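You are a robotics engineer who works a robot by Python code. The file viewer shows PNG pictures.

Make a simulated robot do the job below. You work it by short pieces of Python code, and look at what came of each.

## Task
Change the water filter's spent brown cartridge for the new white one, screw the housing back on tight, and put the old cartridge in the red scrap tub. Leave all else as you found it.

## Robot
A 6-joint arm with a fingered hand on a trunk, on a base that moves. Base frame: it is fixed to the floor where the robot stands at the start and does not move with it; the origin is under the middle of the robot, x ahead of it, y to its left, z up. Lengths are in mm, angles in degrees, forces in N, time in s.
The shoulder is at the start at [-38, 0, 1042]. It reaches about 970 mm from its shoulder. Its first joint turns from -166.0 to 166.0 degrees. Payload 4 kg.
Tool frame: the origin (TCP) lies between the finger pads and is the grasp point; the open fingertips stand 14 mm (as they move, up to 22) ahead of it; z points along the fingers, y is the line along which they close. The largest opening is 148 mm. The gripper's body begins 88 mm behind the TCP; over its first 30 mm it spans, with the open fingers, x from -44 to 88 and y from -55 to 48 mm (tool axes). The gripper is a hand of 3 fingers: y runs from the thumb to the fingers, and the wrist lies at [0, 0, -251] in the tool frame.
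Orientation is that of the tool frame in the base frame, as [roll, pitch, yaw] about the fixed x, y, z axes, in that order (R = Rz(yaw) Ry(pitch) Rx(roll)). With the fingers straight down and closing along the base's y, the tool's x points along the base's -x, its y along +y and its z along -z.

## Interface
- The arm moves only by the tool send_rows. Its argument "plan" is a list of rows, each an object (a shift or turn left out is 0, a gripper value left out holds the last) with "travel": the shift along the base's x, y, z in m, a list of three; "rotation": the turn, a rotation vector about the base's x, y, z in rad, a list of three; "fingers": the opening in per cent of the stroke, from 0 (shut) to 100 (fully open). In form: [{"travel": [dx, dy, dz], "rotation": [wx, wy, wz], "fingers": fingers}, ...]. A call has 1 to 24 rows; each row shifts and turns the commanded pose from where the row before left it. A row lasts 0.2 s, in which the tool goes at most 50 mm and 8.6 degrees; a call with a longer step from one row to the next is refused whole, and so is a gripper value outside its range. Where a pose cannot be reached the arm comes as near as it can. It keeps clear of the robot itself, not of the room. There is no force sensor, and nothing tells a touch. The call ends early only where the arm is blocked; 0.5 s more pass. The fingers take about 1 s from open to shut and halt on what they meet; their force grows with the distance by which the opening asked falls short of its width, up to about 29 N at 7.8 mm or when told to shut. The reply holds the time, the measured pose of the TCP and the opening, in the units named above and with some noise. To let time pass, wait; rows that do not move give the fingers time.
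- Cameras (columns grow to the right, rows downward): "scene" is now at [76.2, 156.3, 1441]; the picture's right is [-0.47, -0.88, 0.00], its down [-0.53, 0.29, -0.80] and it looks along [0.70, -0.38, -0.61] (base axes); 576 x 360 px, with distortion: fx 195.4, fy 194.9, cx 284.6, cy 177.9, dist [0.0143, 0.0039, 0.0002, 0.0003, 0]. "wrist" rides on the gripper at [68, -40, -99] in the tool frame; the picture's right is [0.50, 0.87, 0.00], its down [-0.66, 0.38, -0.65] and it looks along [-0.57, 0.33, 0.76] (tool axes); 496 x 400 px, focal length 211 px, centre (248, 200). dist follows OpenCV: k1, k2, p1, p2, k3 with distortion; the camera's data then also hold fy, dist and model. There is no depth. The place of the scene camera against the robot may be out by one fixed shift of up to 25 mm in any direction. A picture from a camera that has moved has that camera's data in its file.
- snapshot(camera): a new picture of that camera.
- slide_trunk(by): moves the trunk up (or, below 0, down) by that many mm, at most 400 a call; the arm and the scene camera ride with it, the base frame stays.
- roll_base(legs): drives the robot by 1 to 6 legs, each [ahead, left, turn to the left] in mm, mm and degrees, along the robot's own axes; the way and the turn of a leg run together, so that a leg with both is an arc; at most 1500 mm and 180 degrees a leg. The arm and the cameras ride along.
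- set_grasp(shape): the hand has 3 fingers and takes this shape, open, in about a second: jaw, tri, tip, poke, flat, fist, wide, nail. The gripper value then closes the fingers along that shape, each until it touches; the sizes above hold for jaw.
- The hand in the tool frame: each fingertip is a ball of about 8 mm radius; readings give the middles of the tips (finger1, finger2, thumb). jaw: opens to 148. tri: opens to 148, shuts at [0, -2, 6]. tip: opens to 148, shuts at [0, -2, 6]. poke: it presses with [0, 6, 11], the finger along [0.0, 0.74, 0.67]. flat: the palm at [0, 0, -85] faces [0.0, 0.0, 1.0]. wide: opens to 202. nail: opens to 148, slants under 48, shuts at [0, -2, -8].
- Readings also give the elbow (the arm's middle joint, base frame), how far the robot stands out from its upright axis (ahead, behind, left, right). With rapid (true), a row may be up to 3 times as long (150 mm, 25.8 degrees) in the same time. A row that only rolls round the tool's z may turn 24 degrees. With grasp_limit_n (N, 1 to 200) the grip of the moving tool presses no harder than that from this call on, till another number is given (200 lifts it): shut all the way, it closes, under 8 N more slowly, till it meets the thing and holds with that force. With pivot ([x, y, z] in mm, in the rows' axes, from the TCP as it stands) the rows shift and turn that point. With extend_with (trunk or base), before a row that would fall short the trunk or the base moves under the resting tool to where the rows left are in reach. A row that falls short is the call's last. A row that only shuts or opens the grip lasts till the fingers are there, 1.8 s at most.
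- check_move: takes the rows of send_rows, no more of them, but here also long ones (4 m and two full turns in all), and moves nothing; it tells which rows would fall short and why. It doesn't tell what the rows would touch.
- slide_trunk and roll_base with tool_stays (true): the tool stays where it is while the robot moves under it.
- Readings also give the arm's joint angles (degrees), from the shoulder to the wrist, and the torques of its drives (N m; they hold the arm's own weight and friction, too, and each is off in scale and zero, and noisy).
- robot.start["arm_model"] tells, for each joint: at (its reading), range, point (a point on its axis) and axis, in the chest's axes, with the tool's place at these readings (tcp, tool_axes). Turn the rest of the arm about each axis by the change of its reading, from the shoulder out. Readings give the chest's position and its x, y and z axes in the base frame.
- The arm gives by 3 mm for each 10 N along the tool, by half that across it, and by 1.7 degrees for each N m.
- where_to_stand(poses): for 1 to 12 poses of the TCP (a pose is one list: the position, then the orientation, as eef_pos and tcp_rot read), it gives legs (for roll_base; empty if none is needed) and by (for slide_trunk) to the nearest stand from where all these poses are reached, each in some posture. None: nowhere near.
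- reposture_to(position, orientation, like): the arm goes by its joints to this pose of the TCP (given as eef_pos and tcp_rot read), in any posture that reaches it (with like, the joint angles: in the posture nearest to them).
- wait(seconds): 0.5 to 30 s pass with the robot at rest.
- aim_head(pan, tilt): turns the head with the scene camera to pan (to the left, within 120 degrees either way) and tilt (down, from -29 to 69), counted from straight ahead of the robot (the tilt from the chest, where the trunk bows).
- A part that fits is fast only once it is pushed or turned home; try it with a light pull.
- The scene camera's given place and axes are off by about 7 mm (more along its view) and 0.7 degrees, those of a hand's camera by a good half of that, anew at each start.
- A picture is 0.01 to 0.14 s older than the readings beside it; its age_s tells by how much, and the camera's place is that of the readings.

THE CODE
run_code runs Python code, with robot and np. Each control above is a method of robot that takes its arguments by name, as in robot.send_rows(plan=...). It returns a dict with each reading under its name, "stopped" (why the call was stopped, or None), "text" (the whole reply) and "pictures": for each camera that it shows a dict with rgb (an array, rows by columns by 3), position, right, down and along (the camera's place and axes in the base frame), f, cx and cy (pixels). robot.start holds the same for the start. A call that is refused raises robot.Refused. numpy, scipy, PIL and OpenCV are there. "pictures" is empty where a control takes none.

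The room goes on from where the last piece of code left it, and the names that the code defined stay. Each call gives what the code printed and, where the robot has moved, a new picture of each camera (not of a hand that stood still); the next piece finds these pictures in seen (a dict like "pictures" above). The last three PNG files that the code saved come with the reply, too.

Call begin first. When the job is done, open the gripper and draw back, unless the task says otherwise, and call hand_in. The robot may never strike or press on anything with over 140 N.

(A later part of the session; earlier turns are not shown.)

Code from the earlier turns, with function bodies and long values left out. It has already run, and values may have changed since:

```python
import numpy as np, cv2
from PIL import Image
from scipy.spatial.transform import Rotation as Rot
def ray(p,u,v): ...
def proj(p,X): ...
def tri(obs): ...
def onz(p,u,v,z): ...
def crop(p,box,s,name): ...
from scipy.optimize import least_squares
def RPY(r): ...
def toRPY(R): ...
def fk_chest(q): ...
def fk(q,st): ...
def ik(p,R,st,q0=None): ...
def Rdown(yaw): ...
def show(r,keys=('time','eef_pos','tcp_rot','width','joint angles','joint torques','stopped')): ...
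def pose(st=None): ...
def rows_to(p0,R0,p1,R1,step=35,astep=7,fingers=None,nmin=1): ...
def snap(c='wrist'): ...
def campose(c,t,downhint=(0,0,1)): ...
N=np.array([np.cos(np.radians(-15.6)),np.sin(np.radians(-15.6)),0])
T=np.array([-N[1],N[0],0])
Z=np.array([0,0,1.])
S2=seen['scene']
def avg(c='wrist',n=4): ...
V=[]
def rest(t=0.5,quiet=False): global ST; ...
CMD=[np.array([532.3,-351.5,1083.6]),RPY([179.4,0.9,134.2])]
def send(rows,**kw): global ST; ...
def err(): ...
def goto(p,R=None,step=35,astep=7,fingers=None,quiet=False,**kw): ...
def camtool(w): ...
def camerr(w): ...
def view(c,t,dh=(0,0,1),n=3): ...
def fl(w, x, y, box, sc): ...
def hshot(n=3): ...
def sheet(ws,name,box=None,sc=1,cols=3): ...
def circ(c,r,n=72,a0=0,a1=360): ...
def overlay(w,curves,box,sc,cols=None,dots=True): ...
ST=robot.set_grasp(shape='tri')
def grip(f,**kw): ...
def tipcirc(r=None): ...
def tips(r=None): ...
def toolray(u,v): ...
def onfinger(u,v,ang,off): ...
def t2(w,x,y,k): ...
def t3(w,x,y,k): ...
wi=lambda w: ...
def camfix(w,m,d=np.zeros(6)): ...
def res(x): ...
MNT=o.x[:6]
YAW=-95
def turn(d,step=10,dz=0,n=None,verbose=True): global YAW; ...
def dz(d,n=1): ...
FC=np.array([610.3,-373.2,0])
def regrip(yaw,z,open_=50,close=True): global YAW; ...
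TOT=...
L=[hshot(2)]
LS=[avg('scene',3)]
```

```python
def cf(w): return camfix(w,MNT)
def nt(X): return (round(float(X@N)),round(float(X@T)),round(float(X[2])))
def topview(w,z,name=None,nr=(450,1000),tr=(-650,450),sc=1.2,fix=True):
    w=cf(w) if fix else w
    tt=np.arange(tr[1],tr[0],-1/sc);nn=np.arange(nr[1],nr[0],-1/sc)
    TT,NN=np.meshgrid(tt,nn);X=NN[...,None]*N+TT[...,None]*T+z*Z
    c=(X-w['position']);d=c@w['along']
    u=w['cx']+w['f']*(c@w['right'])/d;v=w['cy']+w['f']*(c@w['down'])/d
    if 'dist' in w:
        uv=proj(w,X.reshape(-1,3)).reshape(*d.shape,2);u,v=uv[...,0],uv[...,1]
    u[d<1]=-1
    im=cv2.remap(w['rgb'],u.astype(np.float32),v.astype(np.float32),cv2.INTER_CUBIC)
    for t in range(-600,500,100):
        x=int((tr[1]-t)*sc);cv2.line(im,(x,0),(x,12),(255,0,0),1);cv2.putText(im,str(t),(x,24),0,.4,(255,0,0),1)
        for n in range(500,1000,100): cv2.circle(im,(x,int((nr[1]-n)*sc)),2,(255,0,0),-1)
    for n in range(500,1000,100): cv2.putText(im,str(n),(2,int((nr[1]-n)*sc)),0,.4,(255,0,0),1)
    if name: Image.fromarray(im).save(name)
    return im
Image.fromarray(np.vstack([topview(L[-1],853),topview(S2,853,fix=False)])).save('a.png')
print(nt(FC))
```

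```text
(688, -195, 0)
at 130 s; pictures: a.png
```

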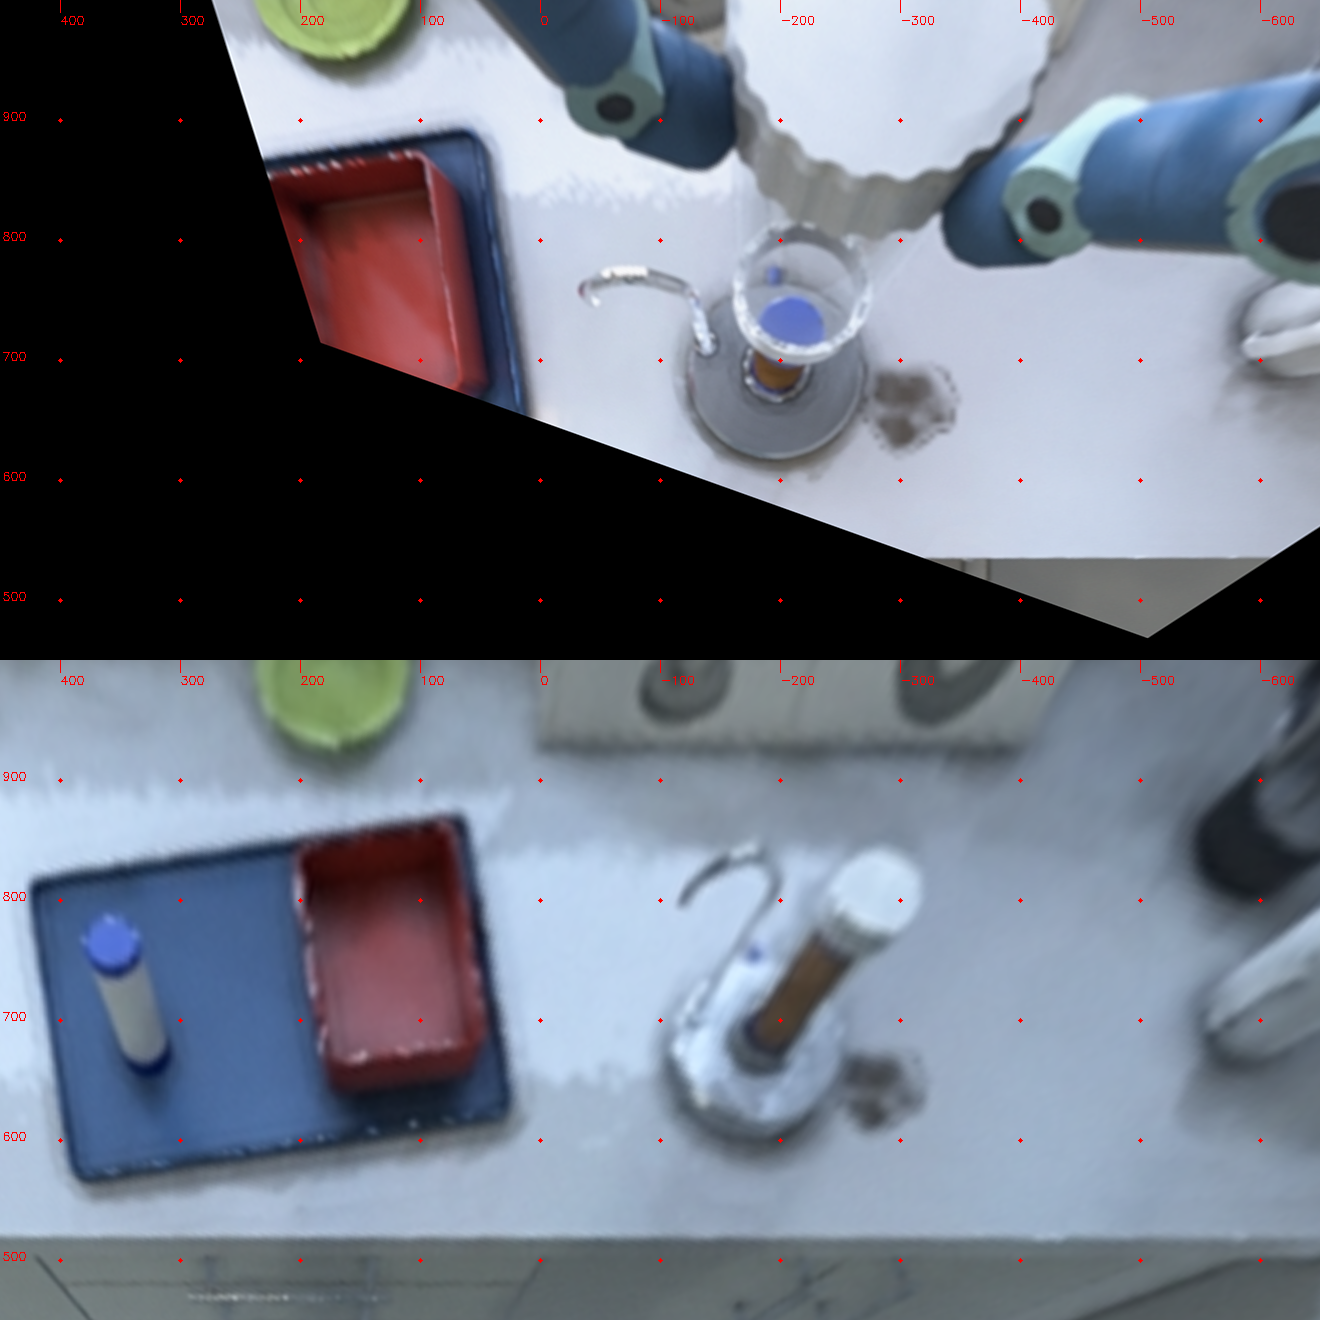

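```python
HP=640*N-410*T;print(HP,ik(HP+1140*Z,Rdown(115),ST),ik(HP+990*Z,Rdown(115),ST))
goto((FC+HP)/2+1175*Z,Rdown(115),step=20)
goto(HP+1120*Z,Rdown(115),step=20)
goto(HP+1005*Z,Rdown(115),step=20)
def probe(step=-1.5,zmin=980,thr=3.0):
    base=np.mean([rest(quiet=True)['joint torques'][1] for _ in range(2)])
    while CMD[0][2]>zmin:
        dz(step)
        if ST['joint torques'][1]-base>thr: print('contact');return True
    return False
dz(-3)
probe(zmin=981)
```

```text
[ 506.1669163  -567.00533758    0.        ] (array([ 41.1,  41.3,   0. ,  50.7,   3.6,  83.8, -81.9]), 0.0) (array([ 40.2,  46.9,   0. ,  65.4,   4. ,  63.6, -82.4]), 0.0)
err [-1.6  0.3  1.4] [ 0.1 -0.  -0.2] | time: 132.1; eef_pos: [556.6, -469.8, 1176.4]; tcp_rot: [179.9, -0.1, 114.8]; width: 53.1; joint angles: [31.7, 31.9, 0.0, 60.6, 2.9, 83.0, -72.3]; joint torques: [1.14, -22.84, -0.78, -6.69, -0.02, -0.08, -0.01]; stopped: None
err [0.5 0.  1.4] [ 0.1 -0.  -0.2] | time: 133.9; eef_pos: [506.7, -567.0, 1121.4]; tcp_rot: [179.9, -0.1, 114.8]; width: 53.1; joint angles: [41.0, 42.1, 0.0, 52.5, 3.6, 81.4, -81.7]; joint torques: [1.55, -24.42, -0.67, -6.73, -0.1, 0.03, 0.0]; stopped: None
err [ 0.   1.  -0.6] [ 0.1 -0.  -0.2] | time: 135.5; eef_pos: [506.2, -566.0, 1004.4]; tcp_rot: [179.9, -0.1, 114.8]; width: 52.8; joint angles: [40.2, 46.2, 0.0, 63.9, 3.8, 65.8, -82.0]; joint torques: [2.6, -24.47, -0.79, -7.05, -0.06, 0.01, -0.08]; stopped: None
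z 1002.0 meas 1001.2 err [-1.3  0.7 -0.8] [ 0.1 -0.  -0.2] w 52.8 tq [1.51, -25.02, -0.34, -6.5, 0.06, -0.09, -0.06] tipc [0.5 1.3] 4.7
z 1000.5 meas 999.7 err [-0.2 -0.2 -0.8] [ 0.  -0.1 -0.2] w 52.8 tq [2.25, -24.91, -0.7, -6.44, 0.03, -0.11, -0.07] tipc [0.5 1.3] 4.7
z 999.0 meas 999.7 err [-0.2  0.4  0.7] [ 0.1 -0.  -0.2] w 52.8 tq [1.87, -25.85, -0.35, -6.59, 0.03, 0.0, -0.11] tipc [0.5 1.3] 4.7
z 997.5 meas 998.1 err [-0.6  0.   0.6] [ 0.1 -0.  -0.2] w 53.3 tq [1.92, -25.28, -0.59, -6.3, 0.02, -0.02, -0.06] tipc [0.5 1.3] 4.7
z 996.0 meas 995.1 err [ 0.2  0.5 -0.9] [ 0.  -0.1 -0.2] w 53.3 tq [2.07, -25.04, -0.52, -6.35, 0.01, -0.09, -0.09] tipc [0.5 1.3] 4.7
z 994.5 meas 993.9 err [ 0.2  1.4 -0.6] [ 0.1 -0.  -0.2] w 53.3 tq [1.61, -25.23, -0.72, -6.28, -0.02, 0.0, -0.07] tipc [0.5 1.3] 4.7
z 993.0 meas 993.3 err [-0.5  1.3  0.3] [ 0.1 -0.  -0.2] w 53.3 tq [1.77, -25.68, -0.8, -6.25, 0.04, -0.02, -0.09] tipc [0.5 1.3] 4.7
z 991.5 meas 992.4 err [0.  1.3 0.9] [ 0.1 -0.  -0.2] w 53.3 tq [1.61, -25.27, -0.66, -5.94, 0.02, -0.08, -0.02] tipc [0.5 1.3] 4.7
z 990.0 meas 991.6 err [-1.1  2.   1.6] [ 0.1 -0.  -0.2] w 53.3 tq [1.68, -24.69, -0.79, -6.39, 0.03, -0.14, -0.04] tipc [0.5 1.3] 4.7
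z 988.5 meas 989.1 err [-0.4  2.1  0.6] [ 0.1 -0.  -0.2] w 53.3 tq [2.16, -24.91, -0.51, -6.17, 0.01, -0.04, -0.13] tipc [0.5 1.3] 4.7
z 987.0 meas 989.0 err [-0.6  2.1  2. ] [ 0.  -0.1 -0.2] w 53.3 tq [1.77, -23.59, -0.83, -5.77, 0.09, -0.1, -0.06] tipc [0.5 1.3] 4.7
z 985.5 meas 988.8 err [-0.8  2.1  3.3] [ 0.  -0.1 -0.2] w 53.3 tq [1.19, -20.77, -0.65, -4.54, 0.2, -0.2, -0.1] tipc [0.5 1.3] 4.7
contact
at 143 s; pictures: scene, wrist
```

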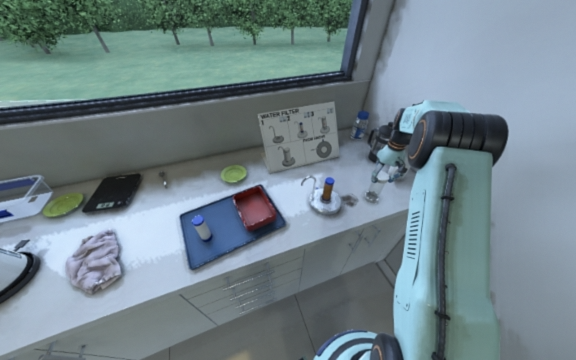

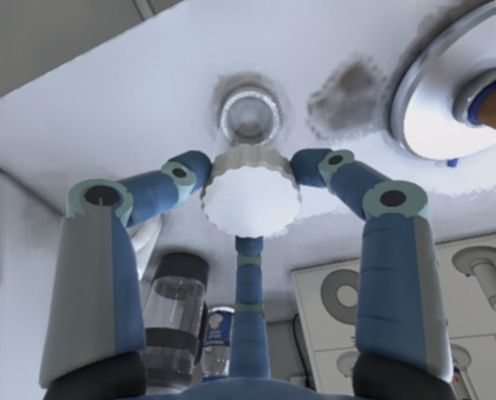

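```python
dz(2)
HREF=hshot(3)
send([{'fingers':f} for f in (35,37,39,42,46,52,60)]);tips()
HREF2=hshot(3)
goto(HP+1060*Z,step=15)
HREF3=hshot(2)
goto(HP+1110*Z,step=25)
goto(FC+1110*Z,Rdown(145));YAW=145
goto(FC+1060*Z,step=20)
C0=hshot(3)
sheet([HREF,HREF2,HREF3,C0],'a.png',(150,20,350,280),2,4)
```

```text
z 987.5 meas 988.9 err [-0.8  2.1  1.4] [ 0.  -0.1 -0.2] w 53.3 tq [1.98, -23.37, -0.28, -5.41, 0.11, -0.13, -0.1] tipc [0.5 1.3] 4.7
  camerr [-0.6  1.5  1.2] [-0.2  0.1 -0.3]   err [-0.8  2.1  1.4] [ 0.  -0.1 -0.2] [40.2, 47.0, 0.0, 65.2, 3.9, 63.7, -82.1]
width 87.8 tips [[44.9, 26.2, 6.1], [-44.8, 25.7, 6.2], [-0.1, -52.0, 5.9]] centre [ 0.2 -0.1] rad 51.9 base off [-0.2  0.1]
  camerr [ 0.4  2.3 -1.2] [-0.1  0.1 -0.2]   err [-0.9  0.4  0.3] [ 0.1 -0.  -0.2] [40.2, 47.3, 0.0, 65.0, 3.8, 63.6, -82.0]
err [-0.2  2.3  2.3] [ 0.  -0.1 -0.2] | time: 148.5; eef_pos: [506.0, -564.7, 1062.3]; tcp_rot: [179.9, 0.0, 114.8]; width: 88.1; joint angles: [40.6, 43.4, 0.0, 59.8, 3.6, 72.7, -81.9]; joint torques: [1.56, -23.67, -0.82, -6.73, -0.01, 0.06, 0.01]; stopped: None
  camerr [0.1 1.7 1.5] [-0.1  0.2 -0.3]   err [0.  2.3 2.1] [ 0.1 -0.  -0.2] [40.6, 43.4, 0.0, 59.8, 3.6, 72.7, -81.8]
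err [-1.8  2.5  1.8] [ 0.  -0.1 -0.2] | time: 149.7; eef_pos: [504.4, -564.5, 1111.8]; tcp_rot: [179.9, 0.0, 114.8]; width: 88.1; joint angles: [40.8, 41.5, 0.0, 54.9, 3.5, 79.4, -81.6]; joint torques: [1.75, -23.55, -0.79, -6.84, 0.02, 0.01, -0.08]; stopped: None
err [ 1.1 -0.6  0. ] [-0.4  0.1  0.1] | time: 151.6; eef_pos: [611.4, -373.8, 1110.0]; tcp_rot: [-179.6, 0.1, 145.1]; width: 88.1; joint angles: [20.3, 28.8, 0.0, 76.2, 1.7, 69.8, -91.4]; joint torques: [1.34, -21.36, -0.72, -5.91, 0.01, -0.09, -0.06]; stopped: None
err [ 0.8 -0.2  0.4] [-0.2  0.1 -0.1] | time: 152.5; eef_pos: [611.1, -373.4, 1060.4]; tcp_rot: [-179.8, 0.0, 144.9]; width: 88.1; joint angles: [20.2, 31.2, 0.0, 80.4, 2.0, 63.3, -91.6]; joint torques: [0.76, -21.35, -1.08, -6.21, 0.02, -0.11, 0.02]; stopped: None
  camerr [0.7 1.7 0.4] [-0.4  0.1 -0.1]   err [ 0.7 -0.2  0.8] [-0.2  0.1 -0.1] [20.2, 31.2, 0.0, 80.4, 1.9, 63.2, -91.6]
at 153 s; pictures: scene, wrist, a.png
```

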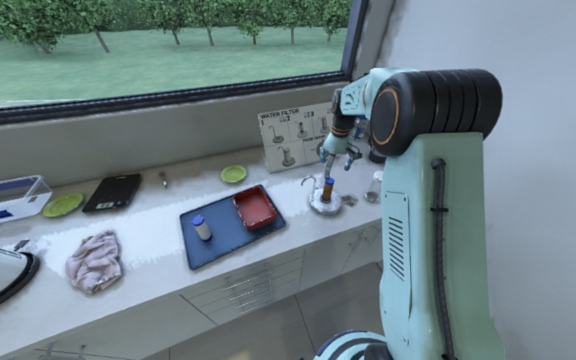

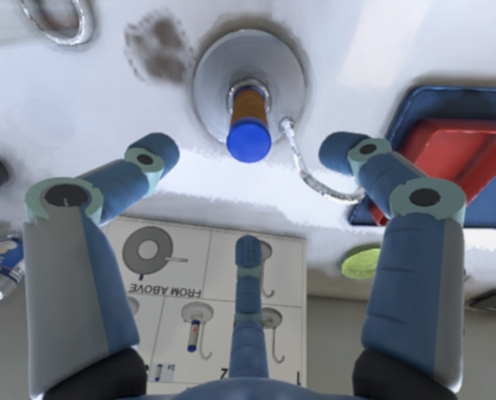

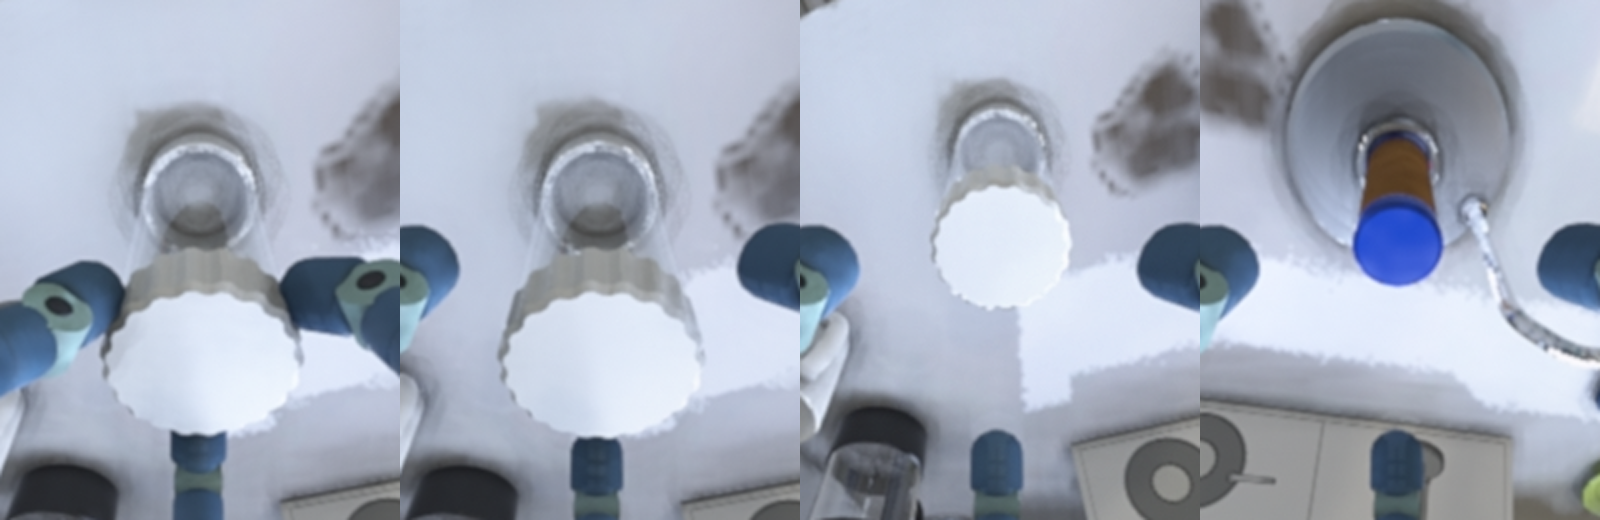

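```python
def bluemask(w,box):
    im=w['rgb'].astype(float);b=(im[...,2]-0.5*(im[...,0]+im[...,1]))
    m=np.zeros(b.shape,bool);m[box[1]:box[3],box[0]:box[2]]=True
    return b*m
CS=[C0]
for yaw in (25,-95):
    d=yaw-YAW;send([{'rotation':[0,0,np.radians(d/6)]}]*6);YAW=yaw;CS.append(hshot(3))
AX=np.array([609.8,-372.0,0])
sheet([overlay(cf(w),[circ(AX+1000*Z,17,36),circ(AX+988*Z,17,36),circ(AX+886*Z,23,36)],(215,65,285,175),6) for w in CS]+[overlay(cf(V[1]),[circ(AX+1000*Z,17,36),circ(AX+988*Z,17,36),circ(AX+886*Z,23,36),circ(AX+874*Z,27,36)],(210,138,280,248),6)],'a.png',cols=4)
```

```text
camerr [-0.2  1.7  1.2] [-0.2  0.3 -0.1]   err [-0.5  1.9  0.6] [-0.2  0.1  0. ] [20.2, 31.0, 0.0, 80.8, 1.9, 63.1, 28.5]
  camerr [-2.1  1.8 -0.3] [-0.  0. -0.]   err [-1.2 -0.5  0.7] [-0. -0. -0.] [20.4, 31.1, 0.0, 80.7, 2.1, 63.0, 148.2]
at 157 s; pictures: scene, wrist, a.png
```

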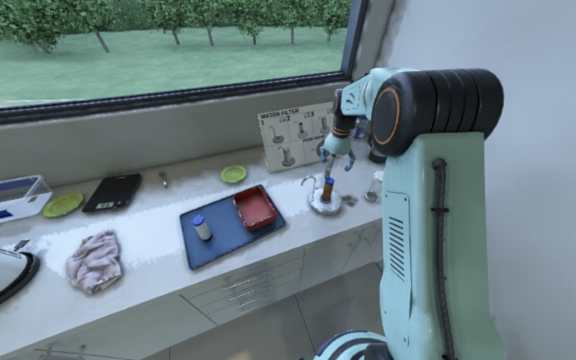

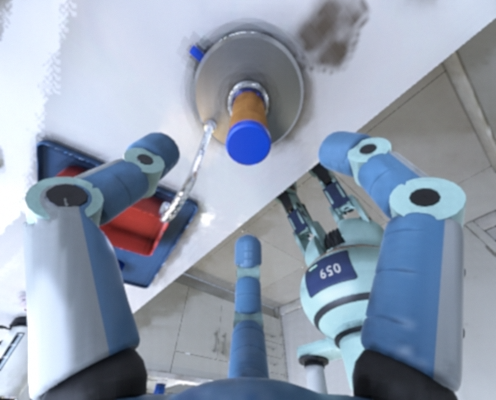

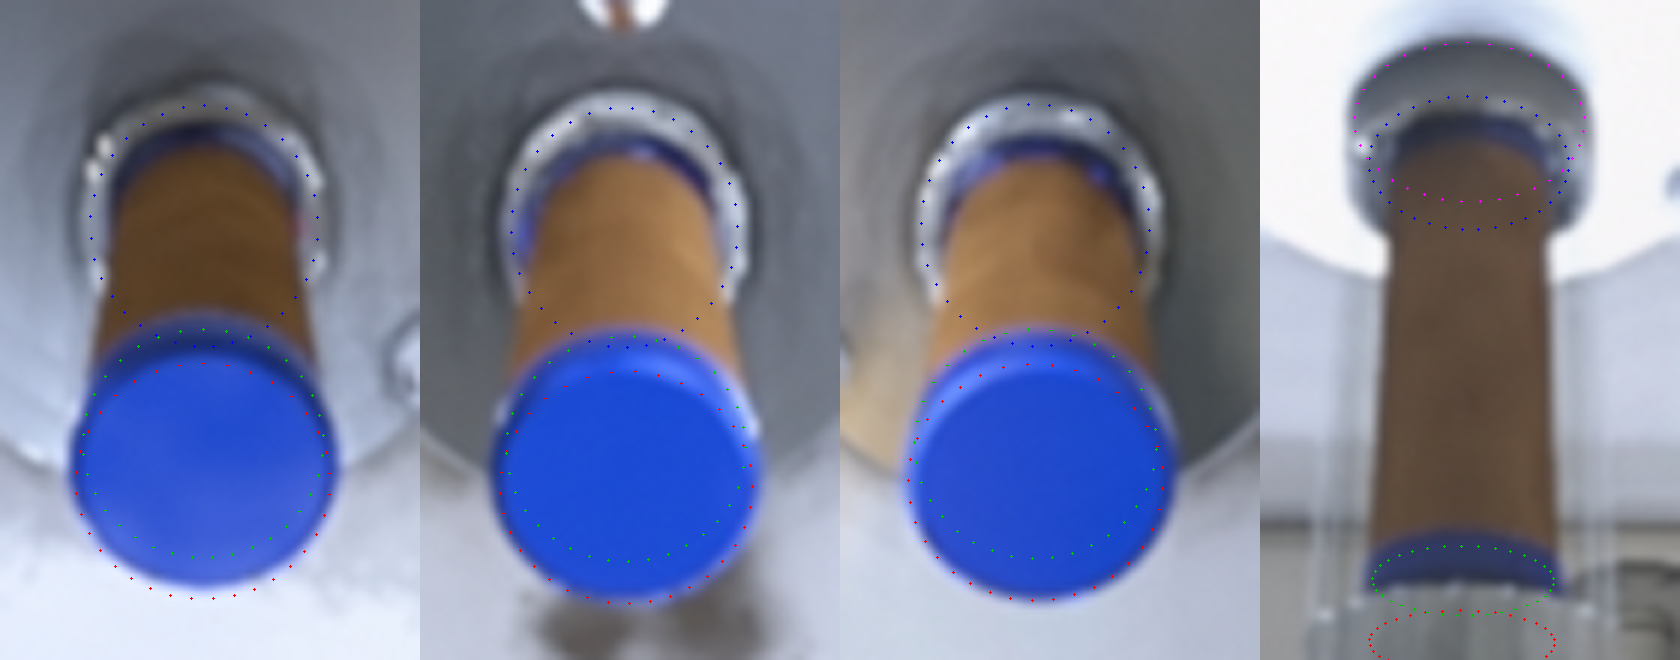

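```python
def yawto(yaw,step=20):
    global YAW
    d=yaw-YAW;n=int(np.ceil(abs(d)/step))
    if n: send([{'rotation':[0,0,np.radians(d/n)]} for _ in range(n)])
    YAW=yaw
yawto(25);grip(42)
goto(FC+1015*Z,Rdown(25),step=15,quiet=True);OLD_HI=hshot(3)
goto(FC+985*Z,Rdown(25),step=10);OLD_A=hshot(3)
grip(0,grasp_limit_n=4);OLD_B=hshot(3);tips()
grip(0,grasp_limit_n=200);OLD_C=hshot(3);tips()
for d in (2,2,2,3): dz(d)
OLD_D=hshot(3)
sheet([OLD_A,OLD_B,OLD_C,OLD_D],'a.png',(170,60,330,260),2.5,4)
```

```text
width 61.6 tips [[32.2, 18.4, 5.6], [-33.1, 18.5, 5.5], [-0.4, -39.1, 5.5]] centre [-0.5 -1.1] rad 38.0 base off [-0.9  0.8]
  camerr [-1.3  1.5 -0.2] [-0.   0.3 -0.2]   err [-1.3  1.   1.9] [-0.   0.1 -0.2] [20.2, 33.9, 0.0, 83.5, 2.1, 57.5, 28.4]
err [-1.3  0.1  0.5] [-0.   0.1 -0.2] | time: 162.7; eef_pos: [609.0, -373.1, 985.5]; tcp_rot: [-180.0, 0.1, 24.8]; width: 62.0; joint angles: [20.1, 36.3, 0.0, 84.8, 2.2, 53.8, 28.3]; joint torques: [1.08, -21.64, -0.38, -5.97, 0.03, -0.1, -0.09]; stopped: None
  camerr [ 0.2  0.9 -0.1] [ 0.   0.1 -0.2]   err [-1.4  0.1  0.4] [-0.   0.1 -0.2] [20.1, 36.3, 0.0, 84.9, 2.2, 53.8, 28.3]
width 31.0 tips [[20.9, 12.0, 5.2], [-20.9, 11.4, 5.6], [-0.8, -23.7, 6.3]] centre [0.2 0.2] rad 23.9 base off [ 0.2 -0.1]
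  camerr [ 0.2  1.  -0.4] [ 0.1  0.1 -0.2]   err [-1.4  0.1  0.2] [ 0.   0.1 -0.3] [20.1, 36.3, 0.0, 84.8, 2.2, 53.8, 28.3]
width 31.5 tips [[20.9, 12.0, 5.2], [-20.9, 11.4, 5.6], [-0.8, -23.7, 6.3]] centre [0.2 0.2] rad 23.9 base off [ 0.2 -0.1]
width 31.8 tips [[20.0, 12.3, 4.6], [-20.1, 11.5, 6.1], [0.3, -21.5, 6.1]] centre [0.2 1.2] rad 22.7 base off [ 0.7 -1. ]
  camerr [ 0.2  0.9 -0.6] [ 0.1  0.1 -0.2]   err [-1.1  1.8  0. ] [-0.   0.1 -0.2] [20.1, 36.3, 0.0, 84.9, 2.2, 53.8, 28.3]
width 31.7 tips [[20.0, 12.3, 4.6], [-20.1, 11.5, 6.1], [0.3, -21.5, 6.1]] centre [0.2 1.2] rad 22.7 base off [ 0.7 -1. ]
z 987.0 meas 986.1 err [-0.6  0.  -0.9] [-0.   0.1 -0.3] w 31.7 tq [1.28, -22.27, -1.12, -6.27, 0.05, -0.08, -0.05] tipc [0.2 1.2] 5.6
z 989.0 meas 989.3 err [-0.4  1.8  0.3] [-0.   0.1 -0.3] w 31.7 tq [0.85, -23.12, -0.65, -6.6, 0.01, 0.01, -0.05] tipc [0.2 1.2] 5.6
z 991.0 meas 991.1 err [0.2 2.2 0.1] [-0.1  0.2 -0.3] w 31.7 tq [1.76, -23.01, -0.78, -6.7, 0.02, -0.03, -0.09] tipc [0.2 1.2] 5.6
z 994.0 meas 994.4 err [0.1 0.2 0.4] [-0.   0.1 -0.3] w 31.8 tq [1.08, -22.89, -0.96, -6.33, 0.08, -0.04, -0.08] tipc [-0.3  0.9] 5.9
  camerr [0.4 1.1 0.4] [ 0.   0.2 -0.2]   err [0.1 0.3 0.4] [-0.   0.1 -0.3] [20.1, 35.6, 0.0, 84.4, 2.2, 54.9, 28.4]
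at 170 s; pictures: scene, wrist, a.png
```

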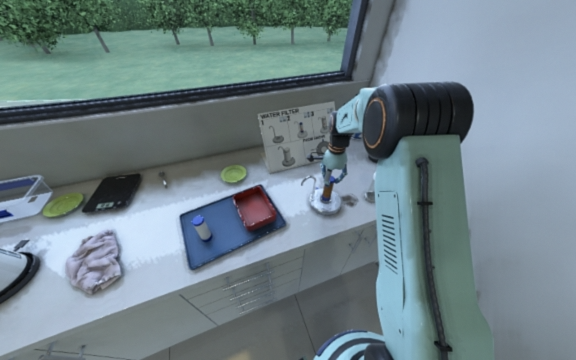

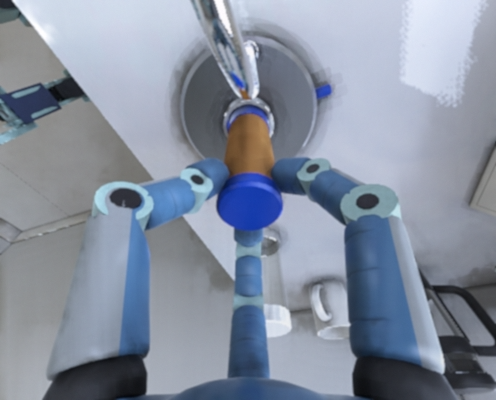

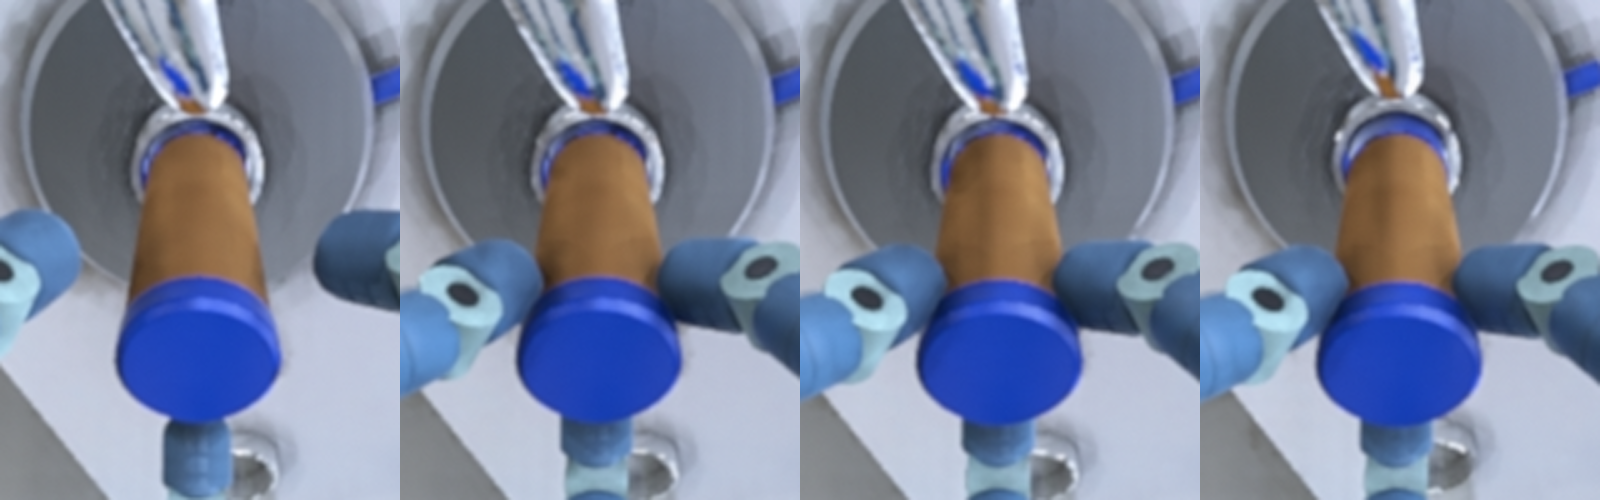

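```python
OLDREF={}
for z in (1003,1015,1040,1165):
    goto(FC+z*Z,step=8 if z<1050 else 25,quiet=True);OLDREF[z]=hshot(3)
sheet(list(OLDREF.values()),'a.png',(200,50,300,180),4,4)
```

```text
camerr [-0.8  1.7  0.4] [ 0.   0.3 -0.2]   err [-0.4  1.9 -0.2] [-0.   0.1 -0.3] [20.1, 34.9, 0.0, 84.1, 2.2, 56.0, 28.4]
  camerr [-0.5  1.6 -0. ] [ 0.   0.3 -0.1]   err [0.2 0.6 0.9] [-0.   0.1 -0.3] [20.1, 34.0, 0.0, 83.4, 2.1, 57.5, 28.4]
  camerr [ 1.3  1.4 -0. ] [ 0.   0.4 -0.2]   err [-0.2  0.6 -0.9] [-0.   0.1 -0.3] [20.2, 32.4, 0.0, 82.0, 2.1, 60.5, 28.5]
  camerr [-1.3 -0.1 -1.1] [ 0.   0.3 -0.3]   err [-1.2 -0.1 -0.7] [-0.   0.1 -0.3] [20.8, 27.0, 0.0, 70.1, 1.9, 77.9, 28.5]
at 176 s; pictures: scene, wrist, a.png
```

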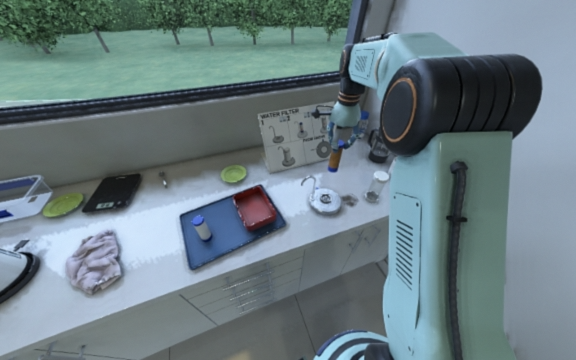

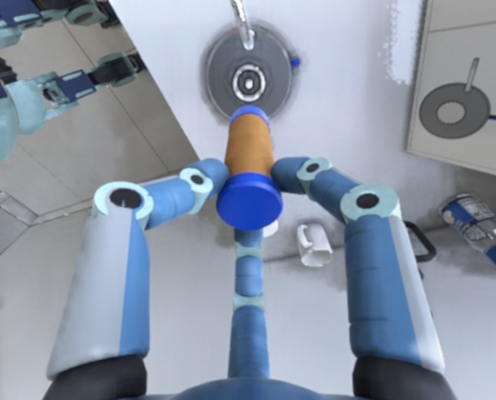

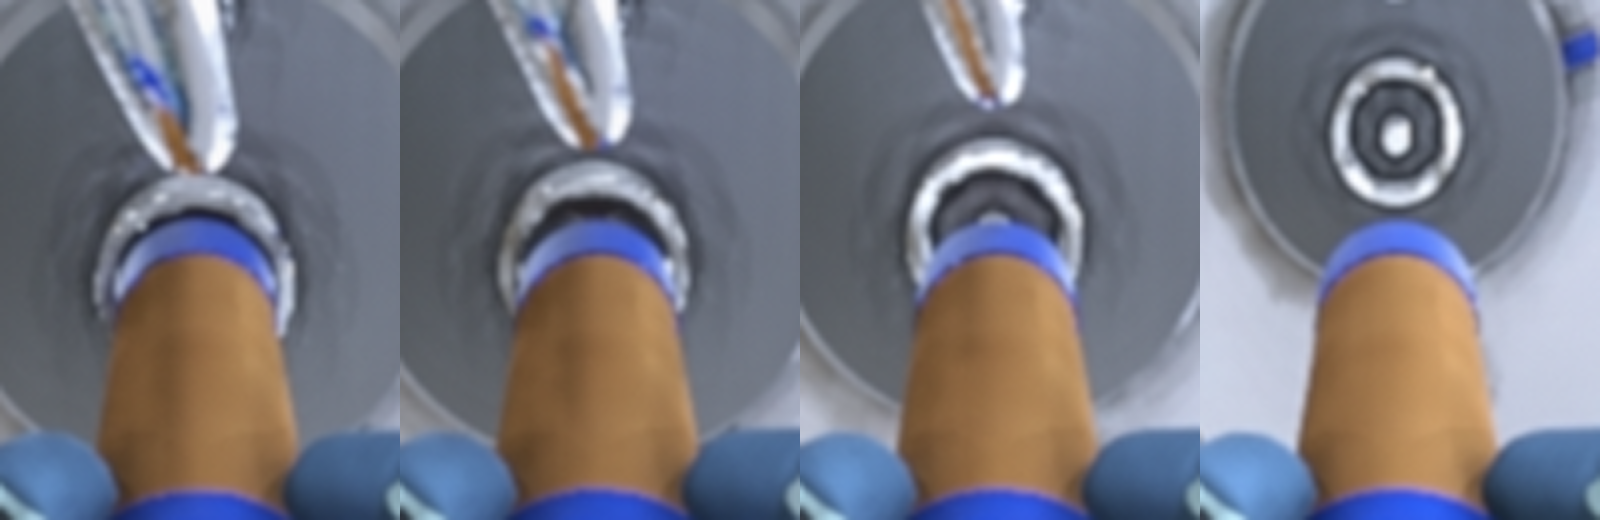

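```python
def P(n,t,z): return n*N+t*T+z*Z
goto(P(690,20,1165),Rdown(25));TB1=hshot(3)
goto(P(690,130,1120),Rdown(25));TB2=hshot(3)
yawto(134);TB3=hshot(3)
goto(P(620,180,1150),Rdown(134));TB4=hshot(3)
sheet([TB1,TB2,TB3,TB4],'a.png',None,1.6,2)
```

```text
err [-1.9  0.8 -1.2] [-0.2  0.1 -0.3] | time: 178.2; eef_pos: [668.1, -165.5, 1163.8]; tcp_rot: [179.9, 0.2, 24.7]; width: 32.0; joint angles: [-2.3, 21.3, 0.0, 78.9, -0.4, 74.4, 52.0]; joint torques: [0.03, -19.35, -0.78, -6.87, 0.12, 0.02, -0.1]; stopped: None
  camerr [-0.7 -0.4 -1.4] [-0.1  0.3 -0.2]   err [-1.8  0.4 -1. ] [-0.   0.1 -0.3] [-2.2, 21.3, 0.0, 78.9, -0.3, 74.4, 51.9]
err [-0.3 -0.5 -0.7] [-0.2  0.1 -0.3] | time: 180.0; eef_pos: [699.2, -60.8, 1119.3]; tcp_rot: [179.9, 0.2, 24.7]; width: 31.9; joint angles: [-14.0, 25.4, 0.0, 79.9, -1.6, 69.6, 64.1]; joint torques: [0.12, -21.24, -0.91, -6.64, 0.12, -0.07, -0.1]; stopped: None
  camerr [-1.  -0.6 -0. ] [ 0.   0.3 -0.2]   err [-0.6 -0.8 -0.6] [-0.   0.1 -0.3] [-13.9, 25.3, 0.0, 79.9, -1.4, 69.5, 63.9]
  camerr [ 0.1  2.6 -0.3] [-0.1 -0.2 -0.3]   err [-0.7  1.7 -0.2] [ 0.1 -0.1 -0.3] [-14.0, 25.4, 0.0, 79.9, -1.4, 69.3, -44.8]
err [-1.   1.6  1. ] [-0.1 -0.1 -0.3] | time: 183.6; eef_pos: [644.6, 8.2, 1151.0]; tcp_rot: [-180.0, 0.1, 133.7]; width: 32.0; joint angles: [-22.0, 16.1, 0.0, 89.7, -2.3, 68.9, -36.5]; joint torques: [0.01, -17.97, -0.57, -7.17, 0.12, 0.01, -0.13]; stopped: None
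  camerr [-0.5  1.7 -0.2] [-0.1 -0.  -0.4]   err [-0.8  1.3  1.2] [ 0.1  0.1 -0.3] [-21.9, 16.2, 0.0, 89.6, -2.2, 69.0, -36.6]
at 184 s; pictures: scene, wrist, a.png
```

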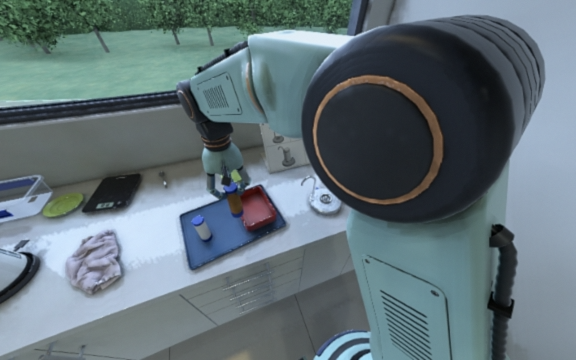

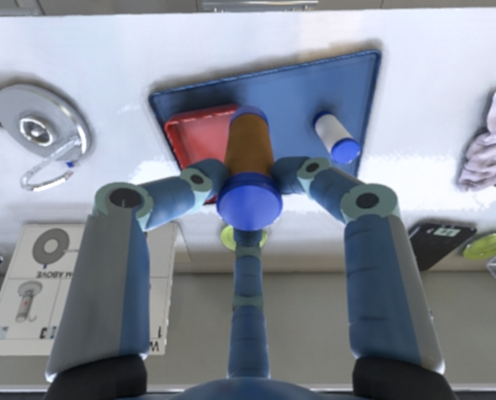

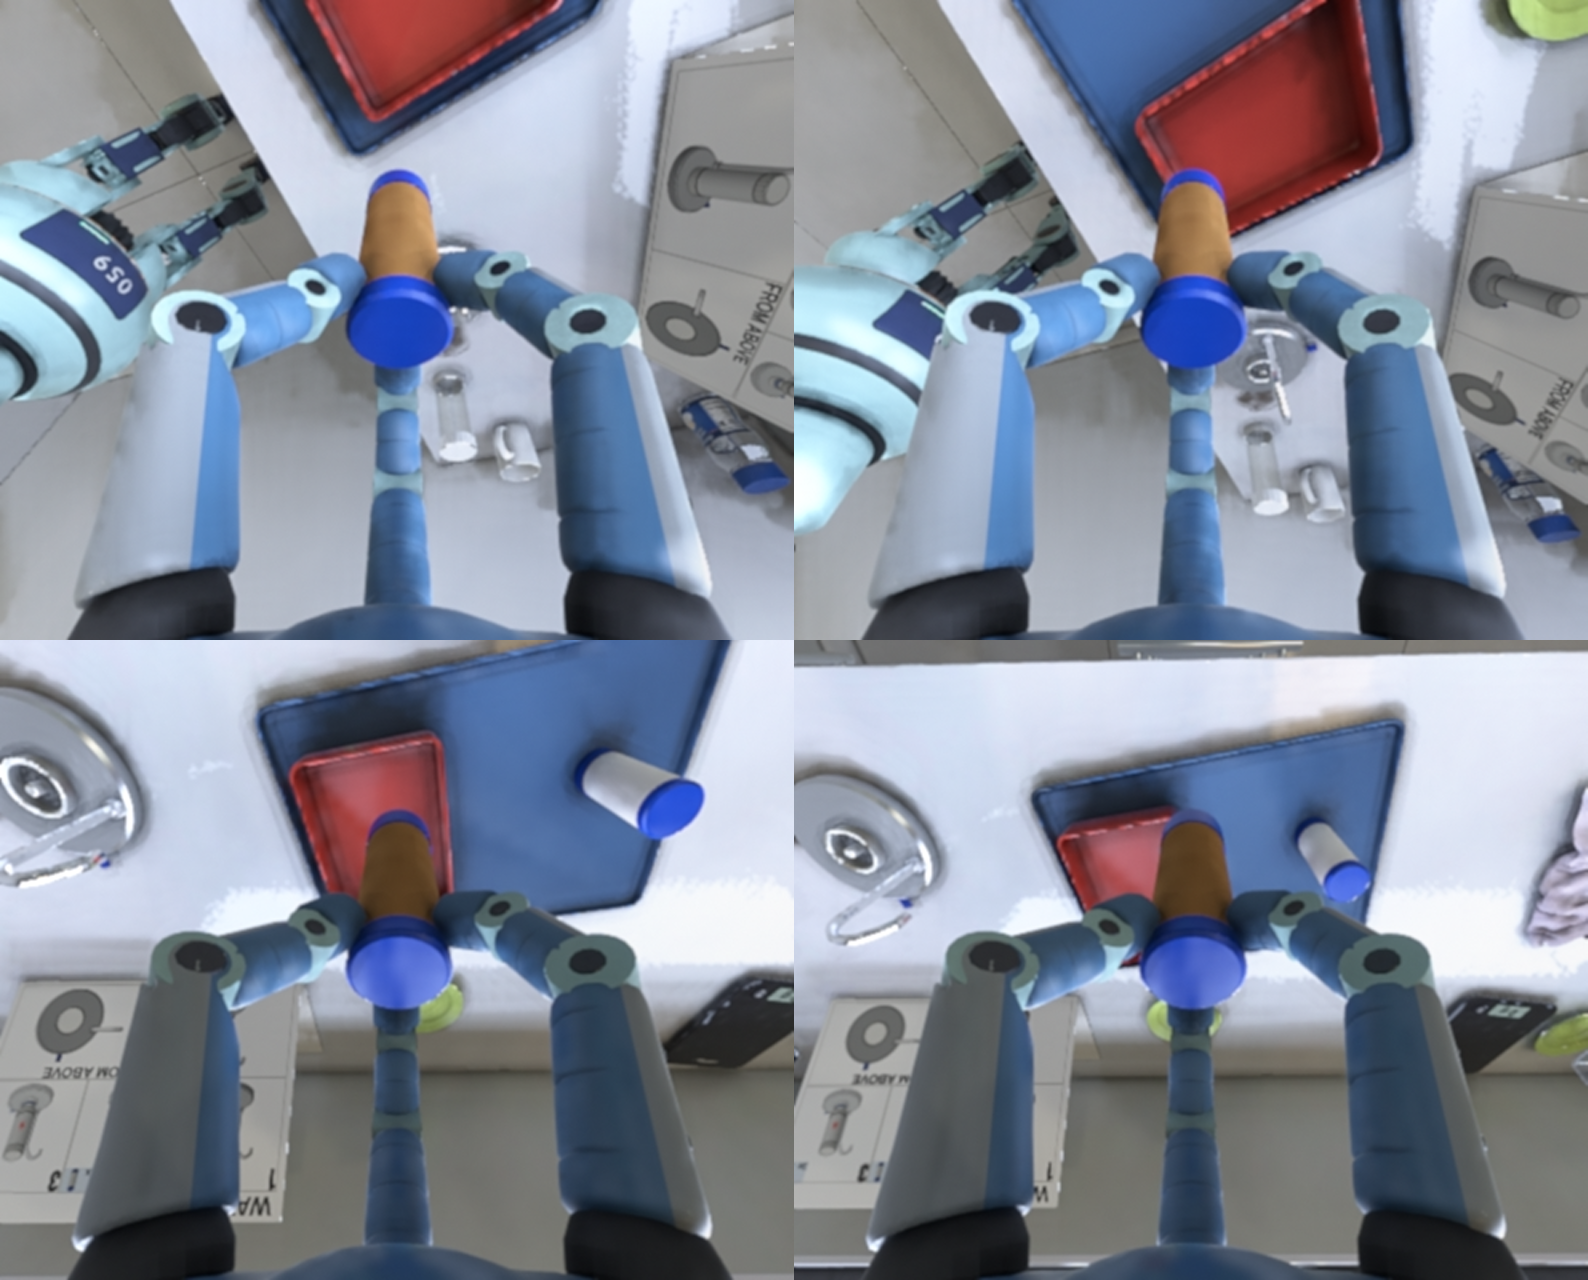

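```python
def t16(k,x,y):
    w=[TB1,TB2,TB3,TB4][k];x-=794*(k%2);y-=640*(k//2)
    return (cf(w),(x+.5)/1.6-.5,(y+.5)/1.6-.5)
for nm,o in dict(nearR=[t16(0,372,118),t16(2,294,767),t16(3,1062,836)],nearL=[t16(1,1140,118),t16(2,438,737)],newtop=[t16(2,672,809),t16(3,1347,882)],trayNR=[t16(0,356,153),t16(2,260,713),t16(3,1036,795)]).items():
    X,e=tri(o);print(nm,X,nt(X),e)
zr=905
Image.fromarray(np.hstack([topview(w,zr,nr=(600,920),tr=(0,300),sc=1.6) for w in (TB2,TB3,L[-1])])).save('a.png')
```

```text
nearR [ 658.7 -139.2  889. ] (672, 43, 889) [2.2, 1.8, 0.7]
nearL [674.3 -16.4 886.3] (654, 166, 886) [1.3, 1.3]
newtop [744.  122.2 977. ] (684, 318, 977) [0.6, 0.6]
trayNR [ 618.5 -158.5  856.5] (638, 14, 856) [2.6, 1.4, 1.7]
at 184 s; pictures: a.png
```

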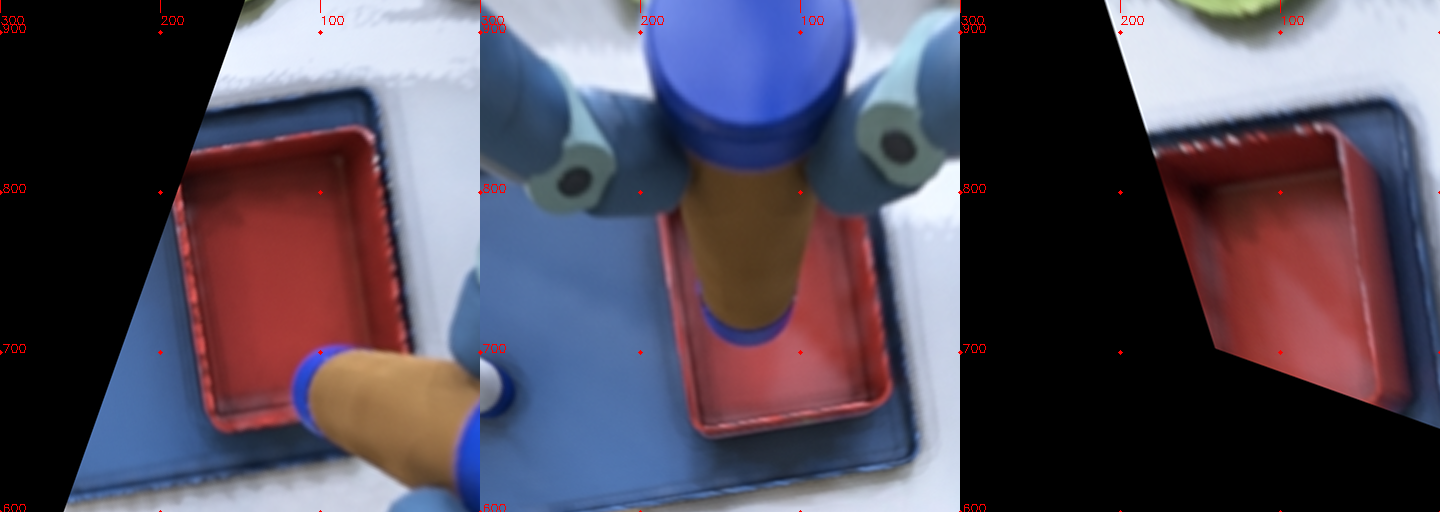

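```python
TC=P(746,118,0)
a=np.radians(-15.6+11);D=np.array([np.cos(a),np.sin(a),0]);E=np.array([-D[1],D[0],0])
PSI=np.degrees(a)+30   # one finger towards D (on top when tilted)
def tilted(th,s_,zb):
    R=Rot.from_rotvec(-E*np.radians(90-th)).as_matrix()@Rdown(PSI)
    return TC+s_*D+zb*Z-109*R[:,2],R
q=[-14,25,0,80,0,70,60]
for th,s_,zb in [(90,0,990),(75,20,970),(60,35,950),(50,45,940),(45,50,930),(40,50,925),(35,52,920),(30,52,915),(30,52,876),(40,52,875),(45,52,875)]:
    p,R=tilted(th,s_,zb);q,e=ik(p,R,ST,q);print(th,nt(p),q,e, nt(fk(q,ST)[2][5]))
```

```text
90 (746, 118, 1099) [-11.4  35.1   0.   66.7  -1.1  72.8  60.8] 0.0 (746, 118, 1349)
75 (738, 116, 1075) [-11.4  25.1   0.   89.8  -1.6  44.7  61.3] 0.0 (674, 104, 1317)
60 (727, 114, 1044) [-11.4  20.1   0.  109.   -4.2  15.5  63.8] 0.0 (604, 91, 1262)
50 (721, 113, 1023) [-11.3  20.4   0.  119.   11.7  -4.9  47.8] 0.0 (563, 83, 1215)
45 (719, 113, 1007) [-11.2  22.5   0.  123.2   3.2 -16.1  56.3] 0.0 (545, 79, 1184)
40 (713, 112, 995) [-11.1  24.6   0.  127.4   1.7 -27.4  57.8] 0.0 (525, 75, 1156)
35 (709, 111, 983) [-11.1  27.9   0.  130.4   1.  -38.7  58.4] 0.0 (508, 72, 1126)
30 (704, 110, 970) [-11.   32.1   0.  132.8   0.6 -50.3  58.7] 0.0 (491, 69, 1095)
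30 (704, 110, 930) [-10.8  38.8   0.  131.2   0.5 -55.4  58.8] 0.0 (491, 68, 1056)
40 (715, 112, 945) [-11.   32.3   0.  126.5   1.2 -34.2  58.2] 0.0 (526, 75, 1106)
45 (721, 113, 952) [-11.1  30.3   0.  122.9   2.  -23.6  57.5] 0.0 (547, 80, 1129)
at 184 s; pictures: none, as the robot has not moved
```

```python
yawto(25)
def planar(th,s_,zb,q0):
    p,R=tilted(th,s_,zb)
    def f(x):
        q=np.array([-11.2,x[0],0,x[1],0,x[2],59.5]);pp,RR,_=fk(q,ST)
        return [(pp-p)@D,pp[2]-p[2],300*(np.arcsin(-RR[2,2])-np.radians(th))]
    x=least_squares(f,[q0[1],q0[3],q0[5]]).x
    q=np.array([-11.2,x[0],0,x[1],0,x[2],59.5]);pp,RR,_=fk(q,ST);U_,_,V_=np.linalg.svd(RR)
    return pp,U_@V_,q
PATH=[];q=[-11,30,0,75,0,60,60]
for th,s_,zb in [(85,0,990),(75,20,975),(65,30,960),(55,40,945),(45,48,935),(38,50,928),(32,52,922)]:
    p,R,q=planar(th,s_,zb,q);PATH.append((p,R));print(th,nt(p),nt(p+109*R[:,2]),q.round(1))
goto(*PATH[0],step=25)
rows=[]
for (p0,R0),(p1,R1) in zip(PATH[:-1],PATH[1:]): rows+=rows_to(p0,R0,p1,R1,step=20,astep=4)
print(len(rows),robot.check_move(plan=rows)['text'])
show(send(rows));print(*err())
TB5=hshot(2);sc=avg('scene',3);crop(sc,(170,120,310,260),6,'a.png')
```

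```text
85 (736, 118, 1099) (745, 122, 990) [-11.2  29.8   0.   76.2   0.   63.7  59.5]
75 (737, 119, 1080) (765, 126, 975) [-11.2  24.8   0.   89.4   0.   45.5  59.5]
65 (730, 118, 1059) (774, 129, 960) [-11.2  20.8   0.  102.9   0.   25.9  59.5]
55 (723, 117, 1034) (784, 131, 945) [-11.2  19.8   0.  114.3   0.    5.5  59.5]
45 (717, 116, 1012) (792, 133, 935) [-11.2  21.6   0.  123.5   0.  -15.5  59.5]
38 (710, 115, 995) (794, 133, 928) [-11.2  25.    0.  128.9   0.  -31.3  59.5]
32 (705, 115, 980) (796, 134, 922) [-11.2  29.5   0.  132.1   0.  -45.   59.5]
err [-2.   1.1  1.7] [-0.   0.2 -0.1] | time: 187.5; eef_pos: [739.0, -82.9, 1100.3]; tcp_rot: [178.5, -4.6, 26.0]; width: 32.0; joint angles: [-11.3, 29.7, 0.0, 76.1, -0.1, 64.1, 59.8]; joint torques: [-0.4, -22.23, -0.8, -6.47, -0.01, -0.13, -0.04]; stopped: None
16 every row is in reach
fingertips at the last pose, as now bent (base frame): [[726.0, -79.0, 996.0], [706.0, -98.0, 967.0], [709.0, -59.0, 968.0]]
time: 191.2; eef_pos: [711.7, -77.4, 979.9]; tcp_rot: [142.2, -47.7, 42.6]; width: 32.2; joint angles: [-11.4, 29.2, 0.0, 132.1, 0.3, -44.5, 59.5]; joint torques: [0.51, -17.32, -0.84, -3.97, 0.02, -0.94, -0.04]; stopped: None
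[1.4 2.  0.1] [ 0.1  0.1 -0.1]
  camerr [ 0.6  2.3 -0.3] [ 0.2  0.2 -0. ]   err [1.4 1.9 0. ] [ 0.1  0.2 -0. ] [-11.4, 29.2, 0.0, 132.0, 0.3, -44.5, 59.5]
at 192 s; pictures: scene, wrist, a.png
```

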